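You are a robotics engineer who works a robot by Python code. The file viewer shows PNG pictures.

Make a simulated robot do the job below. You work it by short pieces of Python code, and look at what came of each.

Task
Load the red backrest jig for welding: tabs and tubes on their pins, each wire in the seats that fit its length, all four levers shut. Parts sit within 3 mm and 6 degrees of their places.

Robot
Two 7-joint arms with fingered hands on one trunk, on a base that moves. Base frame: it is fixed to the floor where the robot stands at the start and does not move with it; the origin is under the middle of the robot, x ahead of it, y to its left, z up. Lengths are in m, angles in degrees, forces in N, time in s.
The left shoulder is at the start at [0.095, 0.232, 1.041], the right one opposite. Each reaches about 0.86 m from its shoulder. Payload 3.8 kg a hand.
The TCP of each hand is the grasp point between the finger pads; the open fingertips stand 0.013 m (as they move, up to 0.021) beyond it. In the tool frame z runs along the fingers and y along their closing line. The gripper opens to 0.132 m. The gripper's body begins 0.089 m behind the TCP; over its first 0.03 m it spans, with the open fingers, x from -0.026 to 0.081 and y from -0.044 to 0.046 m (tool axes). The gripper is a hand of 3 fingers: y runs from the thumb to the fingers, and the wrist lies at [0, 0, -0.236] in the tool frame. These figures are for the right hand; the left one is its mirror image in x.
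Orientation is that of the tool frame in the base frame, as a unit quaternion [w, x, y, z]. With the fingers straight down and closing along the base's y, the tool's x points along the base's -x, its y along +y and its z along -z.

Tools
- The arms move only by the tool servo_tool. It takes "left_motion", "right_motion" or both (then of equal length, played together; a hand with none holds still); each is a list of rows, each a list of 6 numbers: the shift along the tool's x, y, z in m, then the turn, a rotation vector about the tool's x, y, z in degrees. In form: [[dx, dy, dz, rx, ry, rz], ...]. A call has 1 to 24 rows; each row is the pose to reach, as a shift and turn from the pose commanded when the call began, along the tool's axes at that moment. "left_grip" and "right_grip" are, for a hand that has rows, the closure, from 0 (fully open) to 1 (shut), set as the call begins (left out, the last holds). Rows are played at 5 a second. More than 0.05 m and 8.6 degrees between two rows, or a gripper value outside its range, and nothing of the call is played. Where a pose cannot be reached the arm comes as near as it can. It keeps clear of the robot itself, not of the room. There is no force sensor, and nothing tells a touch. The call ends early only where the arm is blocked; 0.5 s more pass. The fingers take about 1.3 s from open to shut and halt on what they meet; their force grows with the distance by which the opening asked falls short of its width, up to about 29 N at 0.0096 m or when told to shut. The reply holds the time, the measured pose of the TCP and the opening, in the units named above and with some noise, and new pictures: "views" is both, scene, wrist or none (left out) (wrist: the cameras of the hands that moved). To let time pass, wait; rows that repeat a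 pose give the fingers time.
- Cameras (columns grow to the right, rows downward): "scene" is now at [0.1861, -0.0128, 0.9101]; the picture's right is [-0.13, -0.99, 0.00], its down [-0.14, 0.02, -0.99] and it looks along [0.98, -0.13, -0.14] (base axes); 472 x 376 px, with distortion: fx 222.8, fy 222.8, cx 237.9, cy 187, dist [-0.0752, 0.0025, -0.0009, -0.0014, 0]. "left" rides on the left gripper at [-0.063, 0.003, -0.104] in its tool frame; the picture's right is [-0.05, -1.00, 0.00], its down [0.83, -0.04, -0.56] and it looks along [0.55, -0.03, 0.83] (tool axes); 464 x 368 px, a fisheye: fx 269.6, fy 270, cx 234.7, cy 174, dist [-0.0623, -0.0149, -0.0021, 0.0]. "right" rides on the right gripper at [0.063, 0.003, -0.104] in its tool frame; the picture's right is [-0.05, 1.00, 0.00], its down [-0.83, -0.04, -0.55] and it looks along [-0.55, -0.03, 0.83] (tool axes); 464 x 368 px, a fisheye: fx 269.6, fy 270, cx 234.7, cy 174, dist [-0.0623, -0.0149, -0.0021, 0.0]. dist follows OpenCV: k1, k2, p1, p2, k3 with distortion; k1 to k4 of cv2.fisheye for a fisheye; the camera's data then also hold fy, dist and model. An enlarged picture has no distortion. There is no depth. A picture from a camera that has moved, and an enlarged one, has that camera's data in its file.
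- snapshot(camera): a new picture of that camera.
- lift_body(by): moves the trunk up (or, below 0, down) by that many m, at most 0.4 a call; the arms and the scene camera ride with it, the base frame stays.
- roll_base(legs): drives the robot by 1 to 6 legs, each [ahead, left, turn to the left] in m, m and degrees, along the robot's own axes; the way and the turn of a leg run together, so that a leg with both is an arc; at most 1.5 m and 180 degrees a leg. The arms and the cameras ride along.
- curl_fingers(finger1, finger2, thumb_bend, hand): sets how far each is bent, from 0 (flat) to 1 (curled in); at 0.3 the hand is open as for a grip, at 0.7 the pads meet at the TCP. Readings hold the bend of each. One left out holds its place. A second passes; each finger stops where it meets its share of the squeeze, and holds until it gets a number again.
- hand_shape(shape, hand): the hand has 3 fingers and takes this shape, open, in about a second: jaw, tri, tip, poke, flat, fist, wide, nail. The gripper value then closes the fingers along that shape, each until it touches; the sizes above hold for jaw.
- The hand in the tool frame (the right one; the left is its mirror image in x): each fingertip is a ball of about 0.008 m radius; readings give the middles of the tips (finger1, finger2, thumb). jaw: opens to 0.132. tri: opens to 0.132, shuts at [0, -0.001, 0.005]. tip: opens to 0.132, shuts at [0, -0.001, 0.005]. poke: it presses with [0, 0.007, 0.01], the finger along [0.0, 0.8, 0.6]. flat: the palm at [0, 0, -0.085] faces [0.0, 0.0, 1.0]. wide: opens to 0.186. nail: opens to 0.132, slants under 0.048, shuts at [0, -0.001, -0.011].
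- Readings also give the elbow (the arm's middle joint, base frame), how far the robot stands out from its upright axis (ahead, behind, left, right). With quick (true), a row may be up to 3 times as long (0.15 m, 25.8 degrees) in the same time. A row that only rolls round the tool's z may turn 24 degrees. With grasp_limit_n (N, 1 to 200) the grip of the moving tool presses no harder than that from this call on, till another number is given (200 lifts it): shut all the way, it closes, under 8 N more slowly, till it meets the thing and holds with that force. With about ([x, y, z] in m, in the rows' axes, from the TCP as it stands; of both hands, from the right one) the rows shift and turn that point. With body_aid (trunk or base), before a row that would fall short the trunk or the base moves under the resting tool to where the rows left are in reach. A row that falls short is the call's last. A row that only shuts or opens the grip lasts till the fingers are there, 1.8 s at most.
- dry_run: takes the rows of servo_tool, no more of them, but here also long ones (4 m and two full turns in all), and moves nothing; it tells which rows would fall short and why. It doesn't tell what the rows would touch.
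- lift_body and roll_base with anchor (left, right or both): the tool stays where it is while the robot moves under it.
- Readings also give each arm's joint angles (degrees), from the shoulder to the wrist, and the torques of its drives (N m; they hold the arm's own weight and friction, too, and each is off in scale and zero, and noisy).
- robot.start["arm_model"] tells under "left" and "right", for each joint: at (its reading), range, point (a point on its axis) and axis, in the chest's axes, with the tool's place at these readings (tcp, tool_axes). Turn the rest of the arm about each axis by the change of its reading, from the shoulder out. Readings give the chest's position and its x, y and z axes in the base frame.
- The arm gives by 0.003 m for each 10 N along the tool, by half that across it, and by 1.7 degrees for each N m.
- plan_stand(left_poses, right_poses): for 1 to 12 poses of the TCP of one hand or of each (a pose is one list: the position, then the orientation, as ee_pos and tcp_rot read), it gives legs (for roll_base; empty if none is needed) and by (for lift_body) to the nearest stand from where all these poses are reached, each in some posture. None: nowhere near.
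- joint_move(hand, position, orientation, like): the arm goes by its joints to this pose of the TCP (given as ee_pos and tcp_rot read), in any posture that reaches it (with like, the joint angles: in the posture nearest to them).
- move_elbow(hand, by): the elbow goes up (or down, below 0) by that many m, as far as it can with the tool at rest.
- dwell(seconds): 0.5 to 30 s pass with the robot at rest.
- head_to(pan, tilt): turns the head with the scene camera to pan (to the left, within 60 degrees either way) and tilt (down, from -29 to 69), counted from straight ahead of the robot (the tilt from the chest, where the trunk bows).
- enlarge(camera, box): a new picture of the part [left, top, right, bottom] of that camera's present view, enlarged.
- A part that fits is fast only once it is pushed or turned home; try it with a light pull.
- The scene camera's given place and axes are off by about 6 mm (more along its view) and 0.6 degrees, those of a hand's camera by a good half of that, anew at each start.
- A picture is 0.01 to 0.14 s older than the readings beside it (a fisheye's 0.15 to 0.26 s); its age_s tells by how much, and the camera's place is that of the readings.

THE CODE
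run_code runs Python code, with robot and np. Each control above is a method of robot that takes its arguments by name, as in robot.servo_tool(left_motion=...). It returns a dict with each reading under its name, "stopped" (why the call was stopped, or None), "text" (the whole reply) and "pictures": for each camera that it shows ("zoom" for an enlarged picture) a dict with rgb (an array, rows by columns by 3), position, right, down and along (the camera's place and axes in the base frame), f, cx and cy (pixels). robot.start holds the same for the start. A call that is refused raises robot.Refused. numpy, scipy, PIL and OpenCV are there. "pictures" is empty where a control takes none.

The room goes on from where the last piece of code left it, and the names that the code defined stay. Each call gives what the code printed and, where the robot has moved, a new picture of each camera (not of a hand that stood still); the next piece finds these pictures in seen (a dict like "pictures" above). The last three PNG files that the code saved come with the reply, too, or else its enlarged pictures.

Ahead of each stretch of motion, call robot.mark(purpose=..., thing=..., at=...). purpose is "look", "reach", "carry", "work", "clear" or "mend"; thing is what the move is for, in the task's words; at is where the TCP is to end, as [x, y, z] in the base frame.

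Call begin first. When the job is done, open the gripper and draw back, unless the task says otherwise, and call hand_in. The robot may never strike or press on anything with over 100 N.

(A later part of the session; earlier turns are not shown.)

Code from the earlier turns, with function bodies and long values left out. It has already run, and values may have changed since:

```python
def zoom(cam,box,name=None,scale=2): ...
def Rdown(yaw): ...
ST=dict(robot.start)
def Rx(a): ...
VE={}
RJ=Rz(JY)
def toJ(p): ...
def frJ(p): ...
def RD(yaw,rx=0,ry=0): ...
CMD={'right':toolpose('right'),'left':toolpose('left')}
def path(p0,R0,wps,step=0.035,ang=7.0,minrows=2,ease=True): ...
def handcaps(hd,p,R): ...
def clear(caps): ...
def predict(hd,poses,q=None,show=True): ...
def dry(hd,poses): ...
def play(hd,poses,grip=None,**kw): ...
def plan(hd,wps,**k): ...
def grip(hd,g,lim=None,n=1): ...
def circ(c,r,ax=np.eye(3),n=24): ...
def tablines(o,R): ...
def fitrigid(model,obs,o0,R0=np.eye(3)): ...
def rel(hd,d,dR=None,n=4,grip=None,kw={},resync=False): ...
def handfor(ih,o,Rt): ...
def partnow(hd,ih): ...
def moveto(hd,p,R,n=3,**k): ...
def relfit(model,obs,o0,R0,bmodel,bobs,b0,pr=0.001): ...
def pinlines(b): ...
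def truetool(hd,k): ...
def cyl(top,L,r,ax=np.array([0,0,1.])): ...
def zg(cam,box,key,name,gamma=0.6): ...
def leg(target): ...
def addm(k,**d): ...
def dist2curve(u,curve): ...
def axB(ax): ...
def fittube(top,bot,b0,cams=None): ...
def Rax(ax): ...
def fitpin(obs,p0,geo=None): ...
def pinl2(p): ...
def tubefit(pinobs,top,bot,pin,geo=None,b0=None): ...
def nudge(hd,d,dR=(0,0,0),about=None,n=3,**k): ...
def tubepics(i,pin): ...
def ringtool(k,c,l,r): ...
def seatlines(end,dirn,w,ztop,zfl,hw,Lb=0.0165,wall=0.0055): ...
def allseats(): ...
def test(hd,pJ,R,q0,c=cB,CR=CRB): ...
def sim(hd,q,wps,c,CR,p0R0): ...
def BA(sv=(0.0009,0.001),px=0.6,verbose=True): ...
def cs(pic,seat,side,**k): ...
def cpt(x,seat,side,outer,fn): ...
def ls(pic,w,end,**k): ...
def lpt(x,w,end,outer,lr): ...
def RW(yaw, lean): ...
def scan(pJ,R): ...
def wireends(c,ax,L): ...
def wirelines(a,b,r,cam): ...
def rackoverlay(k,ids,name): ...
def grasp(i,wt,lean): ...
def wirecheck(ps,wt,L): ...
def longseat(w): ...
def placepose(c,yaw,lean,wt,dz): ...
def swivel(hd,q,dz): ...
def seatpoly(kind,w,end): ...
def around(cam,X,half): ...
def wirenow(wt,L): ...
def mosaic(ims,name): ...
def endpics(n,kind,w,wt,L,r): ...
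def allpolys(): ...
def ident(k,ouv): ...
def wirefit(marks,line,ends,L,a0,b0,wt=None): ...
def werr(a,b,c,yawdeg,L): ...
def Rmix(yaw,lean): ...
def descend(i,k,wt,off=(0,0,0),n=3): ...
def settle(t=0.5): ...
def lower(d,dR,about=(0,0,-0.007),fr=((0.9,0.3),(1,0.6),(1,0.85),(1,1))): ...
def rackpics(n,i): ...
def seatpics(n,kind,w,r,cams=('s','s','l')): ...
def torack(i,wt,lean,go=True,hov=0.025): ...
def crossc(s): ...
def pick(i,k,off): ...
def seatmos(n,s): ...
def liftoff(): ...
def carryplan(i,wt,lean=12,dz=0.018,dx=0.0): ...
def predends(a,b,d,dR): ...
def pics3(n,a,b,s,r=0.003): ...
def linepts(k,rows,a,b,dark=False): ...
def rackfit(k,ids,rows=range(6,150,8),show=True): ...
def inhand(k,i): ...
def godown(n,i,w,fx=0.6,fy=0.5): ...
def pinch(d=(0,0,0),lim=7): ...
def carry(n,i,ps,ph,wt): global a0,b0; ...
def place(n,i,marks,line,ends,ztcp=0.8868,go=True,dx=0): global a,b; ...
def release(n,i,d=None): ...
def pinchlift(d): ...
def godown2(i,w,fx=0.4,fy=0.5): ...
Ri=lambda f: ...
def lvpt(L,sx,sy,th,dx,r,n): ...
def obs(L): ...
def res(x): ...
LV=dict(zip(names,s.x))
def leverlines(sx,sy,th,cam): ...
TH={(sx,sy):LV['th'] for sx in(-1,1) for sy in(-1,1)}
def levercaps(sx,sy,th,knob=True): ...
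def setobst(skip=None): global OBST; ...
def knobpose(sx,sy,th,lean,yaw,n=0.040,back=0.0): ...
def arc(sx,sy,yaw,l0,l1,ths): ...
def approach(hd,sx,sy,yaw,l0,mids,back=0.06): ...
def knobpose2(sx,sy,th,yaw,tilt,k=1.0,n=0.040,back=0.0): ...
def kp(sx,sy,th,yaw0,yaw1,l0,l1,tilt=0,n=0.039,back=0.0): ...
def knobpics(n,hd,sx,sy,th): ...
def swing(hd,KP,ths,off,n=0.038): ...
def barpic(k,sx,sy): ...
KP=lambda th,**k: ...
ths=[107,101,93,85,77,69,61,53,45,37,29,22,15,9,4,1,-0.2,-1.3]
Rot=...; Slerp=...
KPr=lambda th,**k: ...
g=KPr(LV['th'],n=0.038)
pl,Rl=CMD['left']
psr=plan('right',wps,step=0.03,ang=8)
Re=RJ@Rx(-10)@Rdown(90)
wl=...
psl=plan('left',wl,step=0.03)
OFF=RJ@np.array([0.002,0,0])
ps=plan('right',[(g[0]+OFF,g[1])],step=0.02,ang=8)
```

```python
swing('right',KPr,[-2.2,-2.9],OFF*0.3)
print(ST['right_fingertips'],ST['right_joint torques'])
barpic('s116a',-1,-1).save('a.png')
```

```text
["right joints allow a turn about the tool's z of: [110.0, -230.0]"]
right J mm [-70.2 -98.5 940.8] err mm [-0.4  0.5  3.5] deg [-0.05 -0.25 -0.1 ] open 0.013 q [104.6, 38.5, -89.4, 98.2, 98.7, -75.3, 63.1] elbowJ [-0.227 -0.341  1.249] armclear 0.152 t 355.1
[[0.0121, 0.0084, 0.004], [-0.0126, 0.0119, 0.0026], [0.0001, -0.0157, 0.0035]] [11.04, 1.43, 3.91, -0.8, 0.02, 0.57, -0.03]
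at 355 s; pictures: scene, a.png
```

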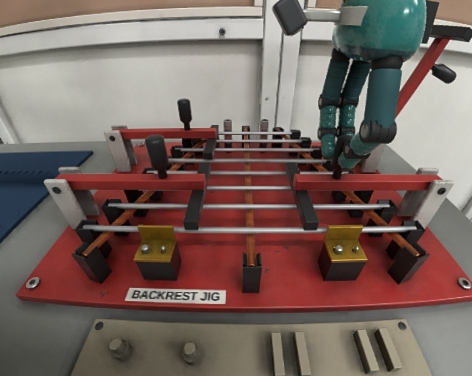

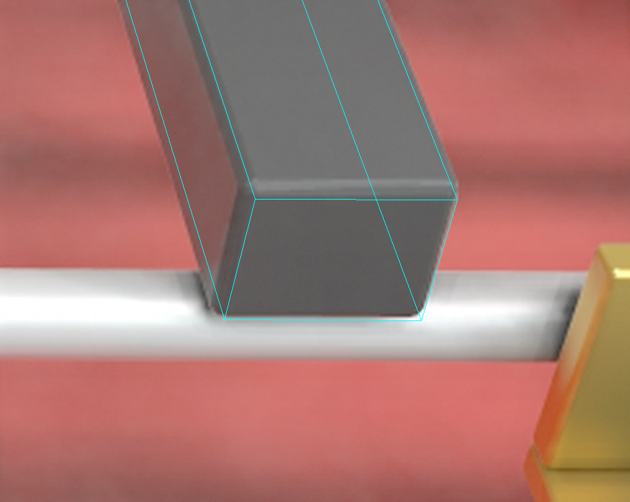

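```python
TH[(-1,-1)]=0
pr,Rr=CMD['right']
ths2=[107,101,93,85,77,69,61,53,45,37,29,22,15,9,4,1,-0.5,-2.0]
for tilt,l0 in [(15,38),(12,38),(18,38)]:
    KPf=lambda th,**k:kp(1,-1,th,-90,-90,l0,0,tilt=tilt,**k)
    pre=KPf(LV['th'],n=0.038,back=0.045); g=KPf(LV['th'],n=0.038)
    print(tilt,'pre',toJ(pre[0]).round(3),'g',toJ(g[0]).round(3))
    sl=Slerp([0,1],Rot.from_matrix([Rr,pre[1]]))
    wps=[(pr+[0,0,0.05],Rr),(frJ([-0.075,-0.19,1.035]),sl(0.25).as_matrix()),(frJ([-0.065,-0.30,1.05]),sl(0.6).as_matrix()),(frJ([0.0,-0.36,1.058]),sl(0.92).as_matrix()),pre]
    ps=plan('right',wps,step=0.033,ang=8)
    setobst(skip=(-1,-1))
    print(len(ps),[round(float(clear(handcaps('right',*p))),3) for p in ps])
    q=predict('right',ps)
    setobst(skip=(1,-1))
    pg=path(*pre,[g],step=0.02,ang=8)
    q=predict('right',pg,q)
    q=predict('right',[KPf(t,n=0.038) for t in ths2],q)
    dry('right',ps+pg)
    dry('right',ps[1::2]+[g]+[KPf(t,n=0.038) for t in ths2[1::2]])
setobst()
```

```text
15 pre [ 0.062 -0.334  1.045] g [ 0.074 -0.307  1.01 ]
14 [0.119, 0.134, 0.124, 0.098, 0.072, 0.052, 0.039, 0.037, 0.044, 0.047, 0.051, 0.045, 0.023, 0.009]
pred err 0.0001 armclear 0.161 handclear 0.009 q [ 90.  56. -71.  51. 131. -78.  -0.] elbowJ [-0.295 -0.434  1.212]
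pred err 0.0001 armclear 0.282 handclear 0.140 q [ 88.  53. -72.  53. 130. -73.   1.] elbowJ [-0.286 -0.426  1.195]
pred err 0.0001 armclear 0.169 handclear 0.062 q [108.  29. -97.  74.  96. -63.  51.] elbowJ [-0.206 -0.288  1.248]
18 rows: every row is in reach
17 rows: every row is in reach
12 pre [ 0.065 -0.335  1.045] g [ 0.074 -0.307  1.01 ]
14 [0.119, 0.134, 0.124, 0.097, 0.071, 0.052, 0.039, 0.037, 0.043, 0.047, 0.051, 0.045, 0.023, 0.009]
pred err 0.0001 armclear 0.161 handclear 0.009 q [ 92.  52. -72.  43. 131. -84.  -3.] elbowJ [-0.277 -0.417  1.212]
pred err 0.0001 armclear 0.280 handclear 0.141 q [ 90.  50. -72.  46. 130. -78.  -2.] elbowJ [-0.272 -0.412  1.195]
pred err 0.0001 armclear 0.176 handclear 0.063 q [107.  27. -96.  69.  99. -66.  47.] elbowJ [-0.203 -0.28   1.243]
18 rows: every row is in reach
17 rows: every row is in reach
18 pre [ 0.06  -0.334  1.044] g [ 0.074 -0.307  1.01 ]
14 [0.119, 0.134, 0.125, 0.098, 0.073, 0.053, 0.04, 0.038, 0.044, 0.048, 0.051, 0.045, 0.024, 0.009]
pred err 0.0000 armclear 0.161 handclear 0.009 q [ 89.  60. -71.  58. 131. -73.   2.] elbowJ [-0.311 -0.448  1.211]
pred err 0.0001 armclear 0.281 handclear 0.138 q [ 87.  56. -72.  58. 130. -68.   2.] elbowJ [-0.298 -0.438  1.195]
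pred err 0.0001 armclear 0.162 handclear 0.061 q [108.  30. -98.  78.  92. -60.  55.] elbowJ [-0.209 -0.294  1.252]
18 rows: every row is in reach
17 rows: every row is in reach
at 355 s; pictures: scene
```

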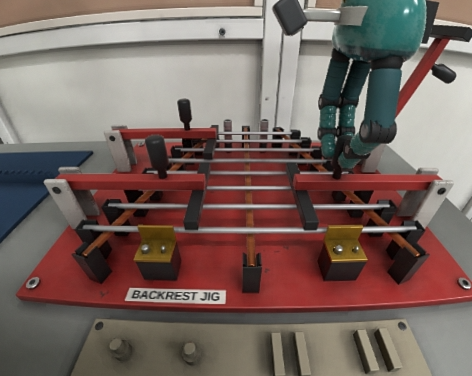

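```python
KPf=lambda th,**k:kp(1,-1,th,-90,-90,38,0,tilt=15,**k)
pre=KPf(LV['th'],n=0.038,back=0.045); g=KPf(LV['th'],n=0.038)
sl=Slerp([0,1],Rot.from_matrix([Rr,pre[1]]))
wps=[(pr+[0,0,0.055],Rr),(frJ([-0.075,-0.19,1.035]),sl(0.25).as_matrix()),(frJ([-0.065,-0.30,1.05]),sl(0.6).as_matrix()),(frJ([0.0,-0.36,1.058]),sl(0.92).as_matrix()),pre]
ps=plan('right',wps,step=0.033,ang=8)
robot.mark(purpose='clear',thing='near-right lever',at=list(map(float,pr+[0,0,0.055])))
grip('right',0.66,n=1)
robot.mark(purpose='reach',thing='far-right lever',at=list(map(float,g[0])))
setobst()
play('right',ps)
settle()
VE['r117']=VE['r85'].copy()
knobpics(117,'right',1,-1,LV['th'])
barpic('s117b',-1,-1).save('c.png')
```

```text
open 0.0451 [[0.0125, 0.0305, 0.005], [-0.0126, 0.0308, 0.0049], [0.0, -0.0297, 0.0045]] None
["right joints allow a turn about the tool's z of: [180.0, -170.0]"]
right J mm [  60.9 -333.2 1044. ] err mm [-1.2  0.9 -0.6] deg [-0.19  0.29 -0.17] open 0.0456 q [90.2, 56.2, -71.0, 51.8, 130.4, -77.8, 0.5] elbowJ [-0.296 -0.434  1.213] armclear 0.194 t 359.7
knob in tool [-1.   3.1 49.1]
at 360 s; pictures: scene, right, a.png, b.png, c.png
```

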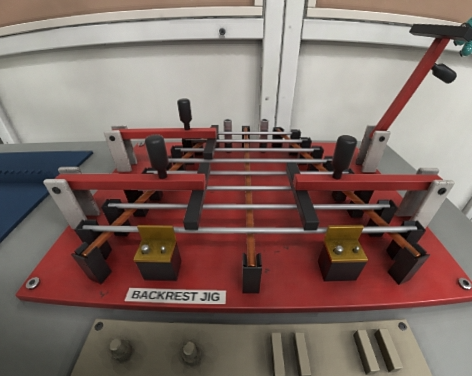

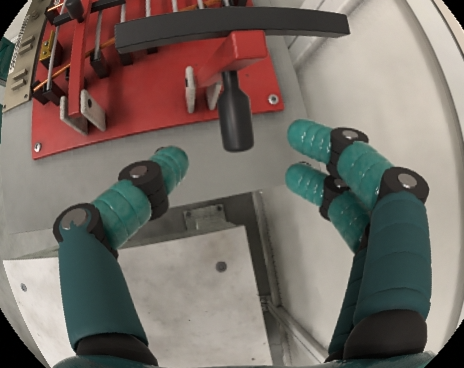

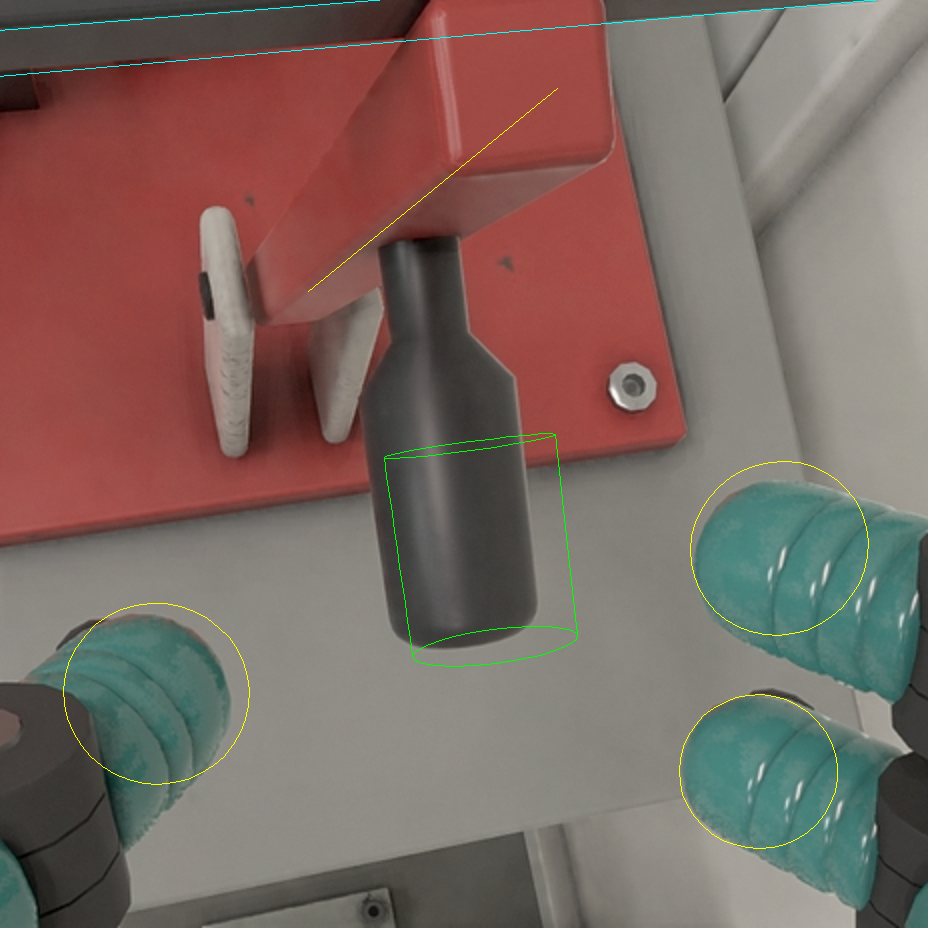

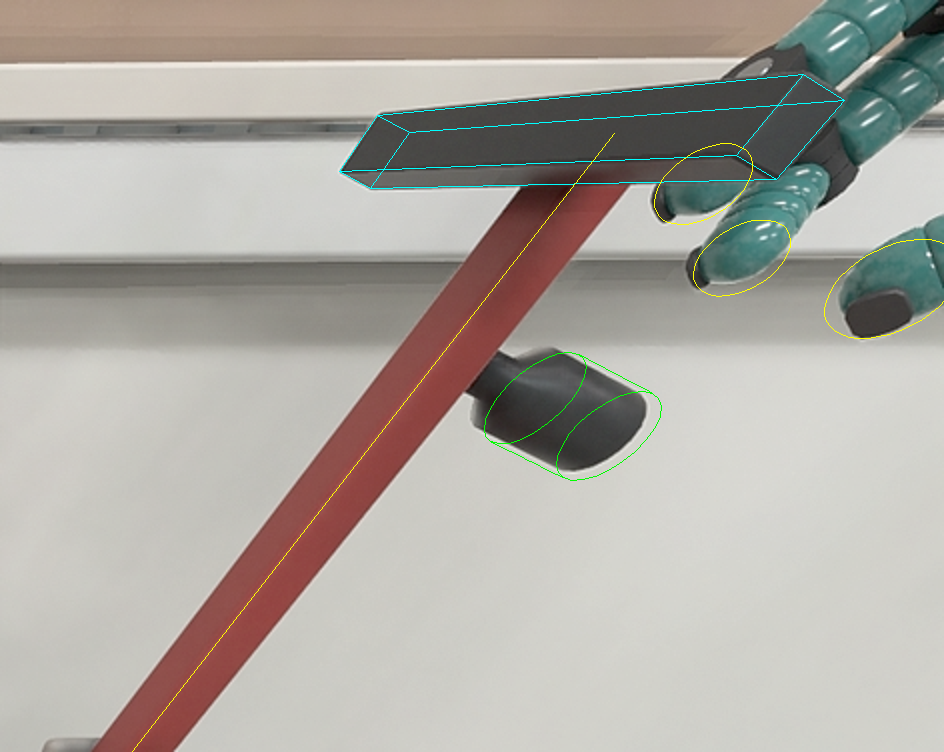

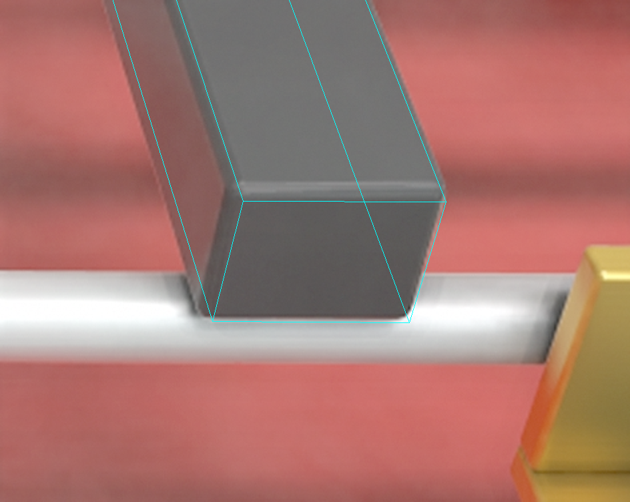

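```python
OFF=RJ@np.array([-0.001,0,0])
setobst(skip=(1,-1))
ps=plan('right',[(g[0]+OFF,g[1])],step=0.02,ang=8)
predict('right',ps+[(KPf(t,n=0.038)[0]+OFF,KPf(t,n=0.038)[1]) for t in ths2])
play('right',ps)
grip('right',1.0,lim=18,n=2)
```

```text
pred err 0.0001 armclear 0.169 handclear 0.062 q [107.  29. -96.  74.  95. -63.  51.] elbowJ [-0.206 -0.289  1.247]
["right joints allow a turn about the tool's z of: [180.0, -180.0]"]
right J mm [  73.3 -307.  1010.5] err mm [0.5 0.4 0.2] deg [-0.27  0.05 -0.1 ] open 0.0456 q [87.7, 53.3, -70.9, 53.4, 128.7, -73.3, 1.6] elbowJ [-0.286 -0.425  1.196] armclear 0.280 t 361.5
open 0.015 [[0.0119, 0.0121, 0.0049], [-0.0121, 0.0163, 0.005], [-0.0001, -0.0161, 0.0047]] None
at 363 s; pictures: scene, right
```

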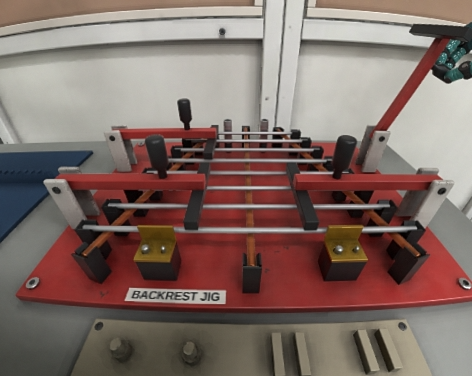

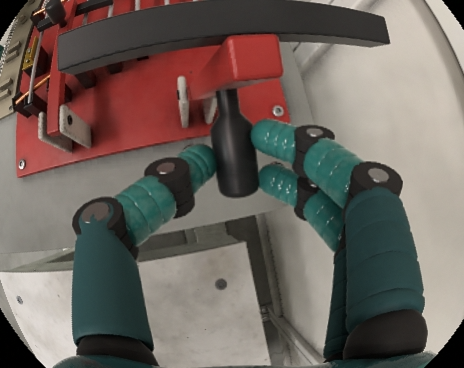

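```python
robot.mark(purpose='work',thing='far-right lever',at=list(map(float,KPf(0,n=0.038)[0])))
swing('right',KPf,[107,101,93,85,77,69,61,53,45,37,29,22,15,9,4,1,-1.0,-2.4],OFF)
print(ST['right_fingertips'],ST['right_joint torques'])
mosaic([barpic('s118a',1,1),barpic('s118b',1,-1)]) if False else None
a=barpic('s118a',1,1); b=barpic('s118b',1,-1)
from PIL import Image
im=Image.new('RGB',(1260,502)); im.paste(a,(0,0)); im.paste(b,(630,0)); im.save('a.png')
```

```text
["right joints allow a turn about the tool's z of: [120.0, -220.0]"]
right J mm [ 70.7 -97.1 943.6] err mm [-2.1  2.2  5.2] deg [ 0.35 -0.07  0.36] open 0.0142 q [108.1, 28.8, -96.5, 74.2, 95.6, -62.7, 51.3] elbowJ [-0.205 -0.288  1.25 ] armclear 0.172 t 367.3
[[0.0127, 0.0082, 0.0041], [-0.0117, 0.0151, 0.0047], [0.0002, -0.013, 0.002]] [12.77, 5.41, 2.72, -2.41, -1.06, 0.28, 0.06]
at 367 s; pictures: scene, right, a.png
```

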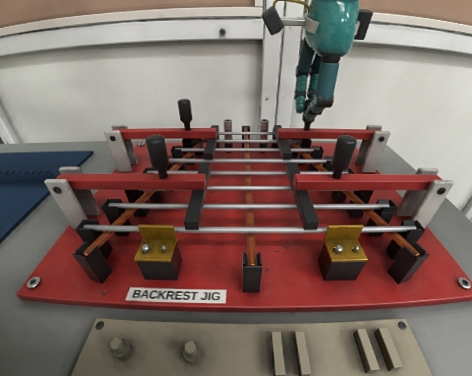

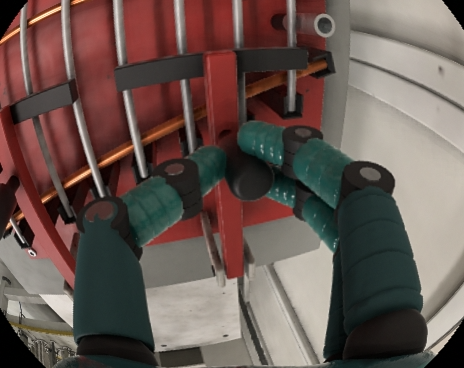

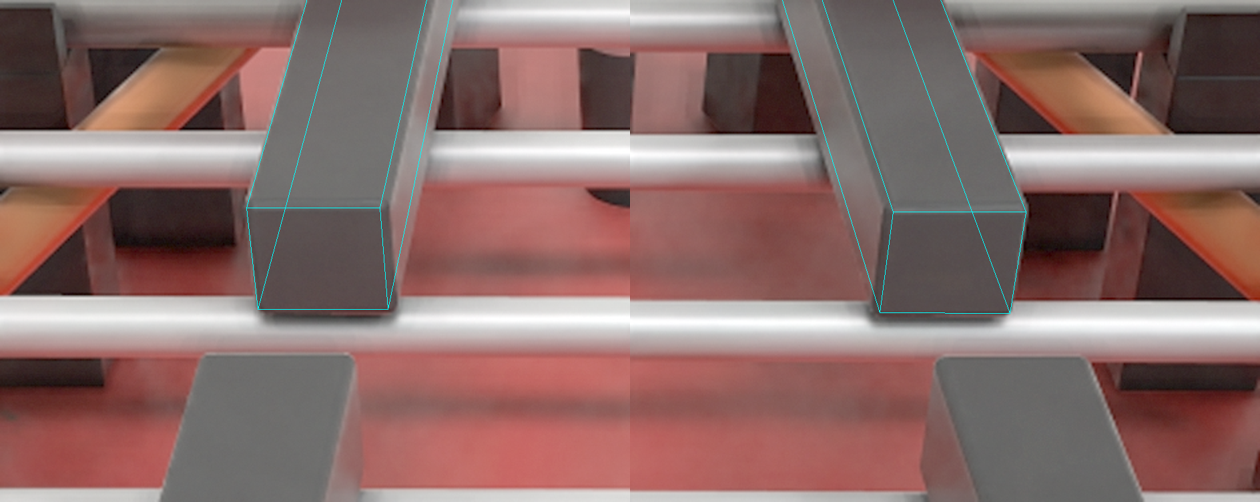

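```python
TH[(1,-1)]=0; setobst(skip=(1,-1))
pr,Rr=CMD['right']
Re=RD(-90)
sl=Slerp([0,1],Rot.from_matrix([Rr,Re]))
wps=[(pr-Rr[:,2]*0.055,Rr),(frJ([0.0,-0.13,1.06]),sl(0.4).as_matrix()),(frJ([-0.12,-0.20,1.09]),Re)]
ps=plan('right',wps,step=0.03,ang=8); predict('right',ps)
if dry('right',ps):
    robot.mark(purpose='clear',thing='far-right lever',at=list(map(float,ps[-1][0])))
    grip('right',0.66,n=1)
    play('right',ps,grip=0.0)
    setobst()
    settle()
```

```text
pred err 0.0002 armclear 0.183 handclear 0.070 q [120.  63. -90. 108. 116. -84.  51.] elbowJ [-0.329 -0.414  1.344]
11 rows: every row is in reach
open 0.0455 [[0.0118, 0.0309, 0.0051], [-0.0114, 0.0295, 0.0049], [-0.0003, -0.0319, 0.0035]] None
["right joints allow a turn about the tool's z of: [150.0, -230.0]"]
right J mm [-121.1 -200.7 1088.8] err mm [-1.1 -0.7 -1.2] deg [ 0.12 -0.44  0.24] open 0.1309 q [119.4, 62.9, -89.0, 109.0, 115.2, -84.0, 51.5] elbowJ [-0.327 -0.416  1.343] armclear 0.327 t 371.2
at 372 s; pictures: scene, right
```

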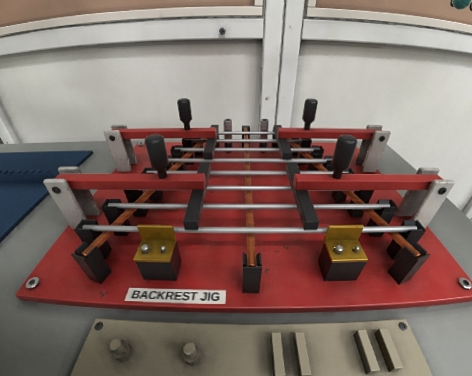

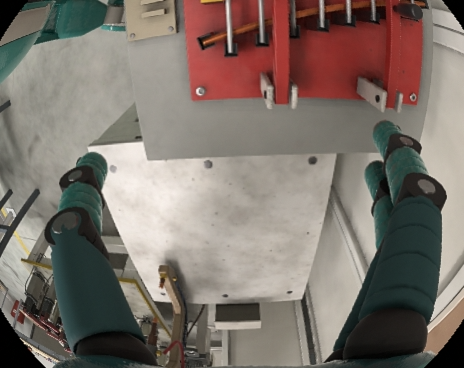

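```python
def sv(p,name,gam=0.7):
    a=(255*(p['rgb']/255.)**gam).astype(np.uint8); Image.fromarray(a).save(name); print(a.shape)
sv(zoom('scene',[50,90,260,300]),'a.png'); sv(zoom('scene',[240,90,450,300]),'b.png'); sv(zoom('left',[185,70,385,270]),'c.png')
```

```text
(376, 472, 3)
(376, 472, 3)
(464, 464, 3)
at 372 s; pictures: a.png, b.png, c.png
```

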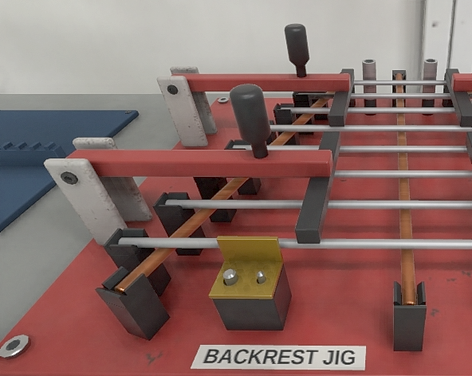

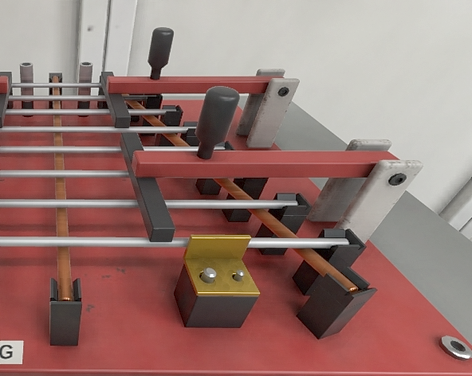

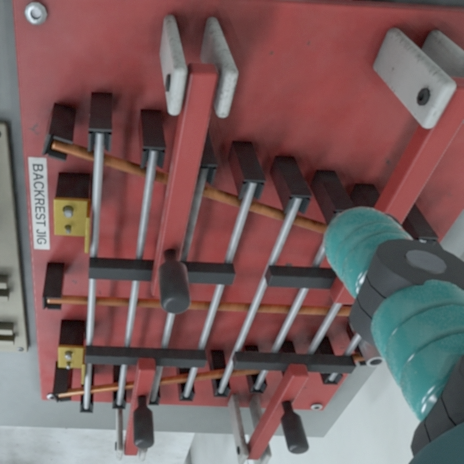

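```python
def zi(cam,box,s=1.5,gam=0.7):
    p=zoom(cam,box); im=Image.fromarray((255*(p['rgb']/255.)**gam).astype(np.uint8)); return im.resize((int(im.width*s),int(im.height*s)),Image.BICUBIC)
mosaic([zi('scene',[125,215,190,275]),zi('scene',[312,215,377,275])],'a.png')
mosaic([zi('scene',[205,105,295,165]),zi('right',[300,0,430,70])],'b.png')
mosaic([zi('right',[190,0,310,70]),zi('left',[200,90,330,175])],'c.png')
```

```text
at 372 s; pictures: a.png, b.png, c.png
```

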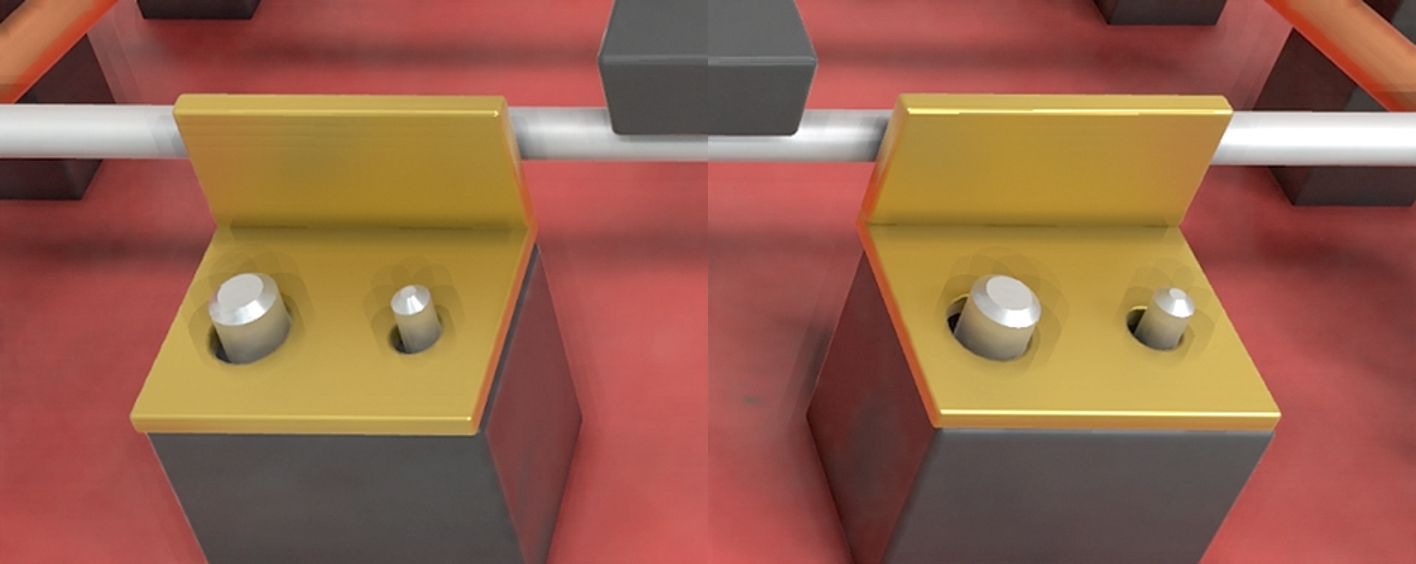

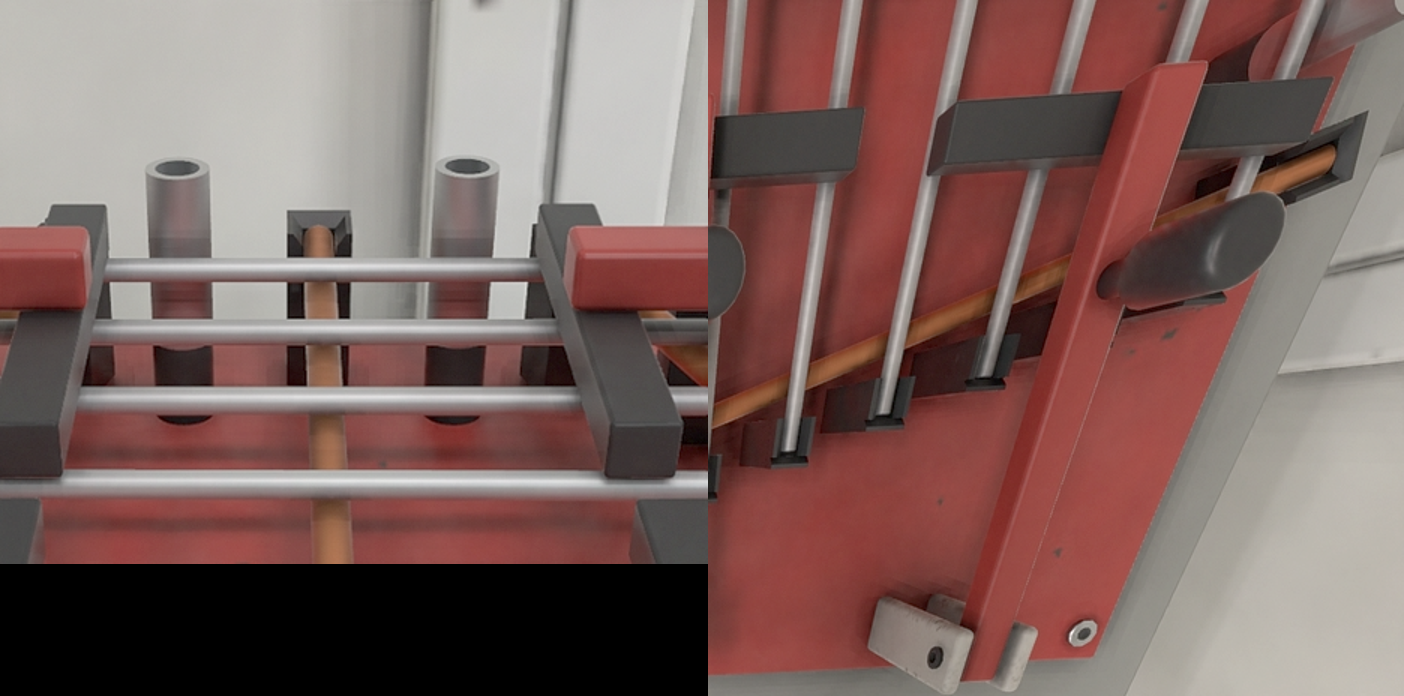

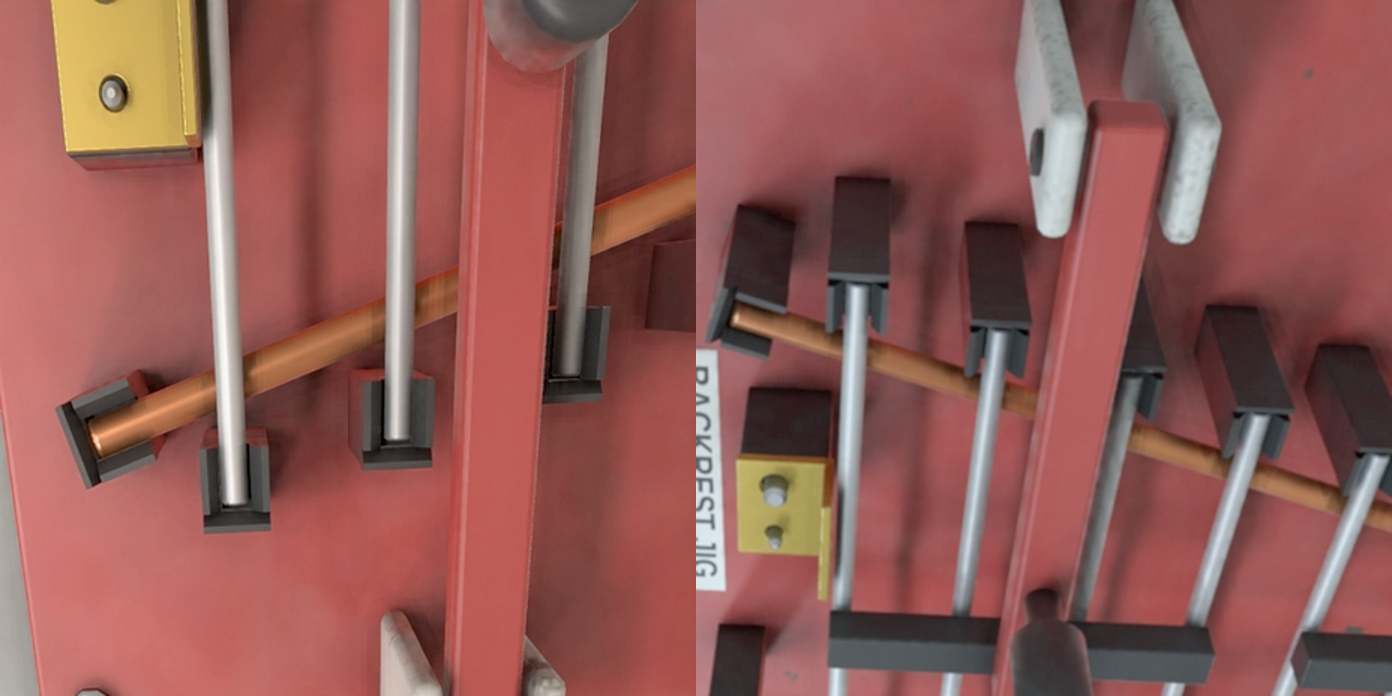

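```python
mosaic([zi('scene',[155,115,225,175]),zi('scene',[272,115,342,175])],'a.png')
mosaic([barpic('s119a',1,1),barpic('s119b',1,-1)],'b.png')
mosaic([barpic('s119c',-1,1),barpic('s119d',-1,-1)],'c.png')
print(ST['left_opening'],ST['right_opening'],toJ(np.array(ST['left_ee_pos'])),toJ(np.array(ST['right_ee_pos'])))
```

```text
0.1053 0.1309 [-0.1202  0.2708  1.0772] [-0.1194 -0.1989  1.0886]
at 372 s; pictures: a.png, b.png, c.png
```

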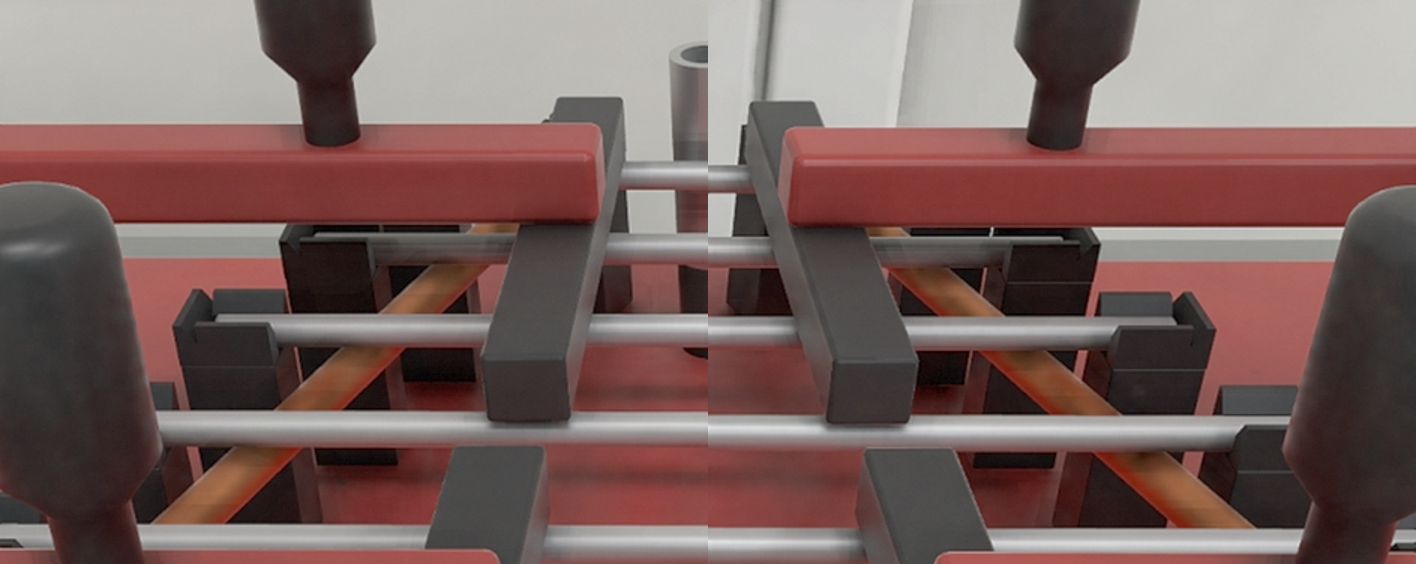

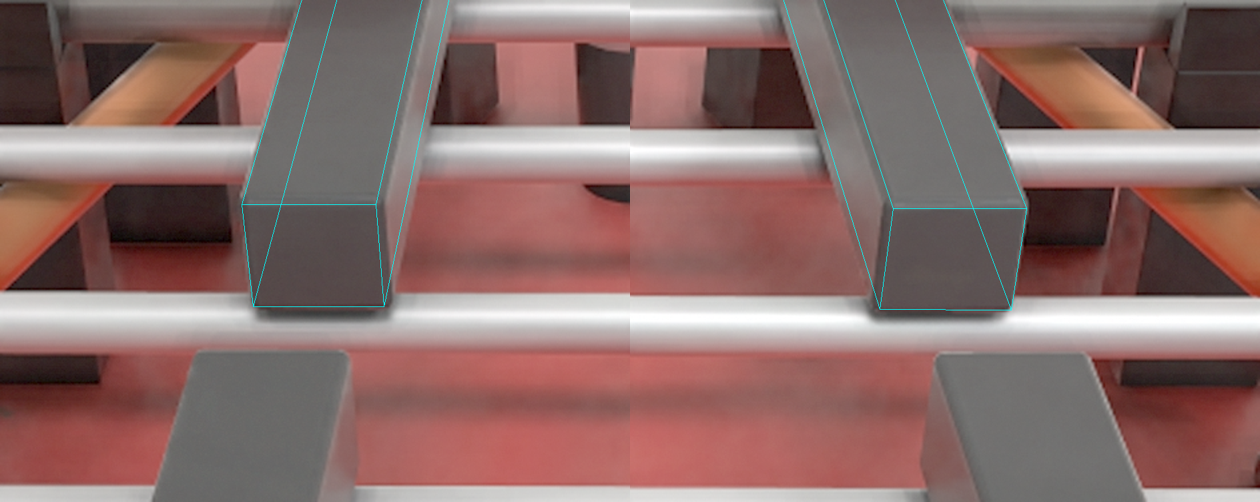

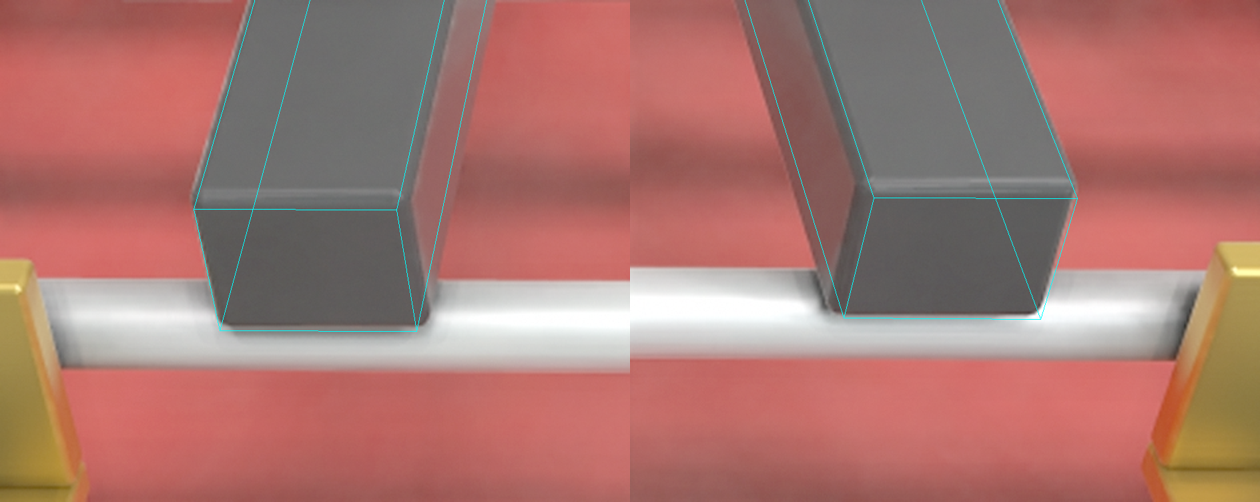

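Request:
hand_in()

```text
Handed in.
```

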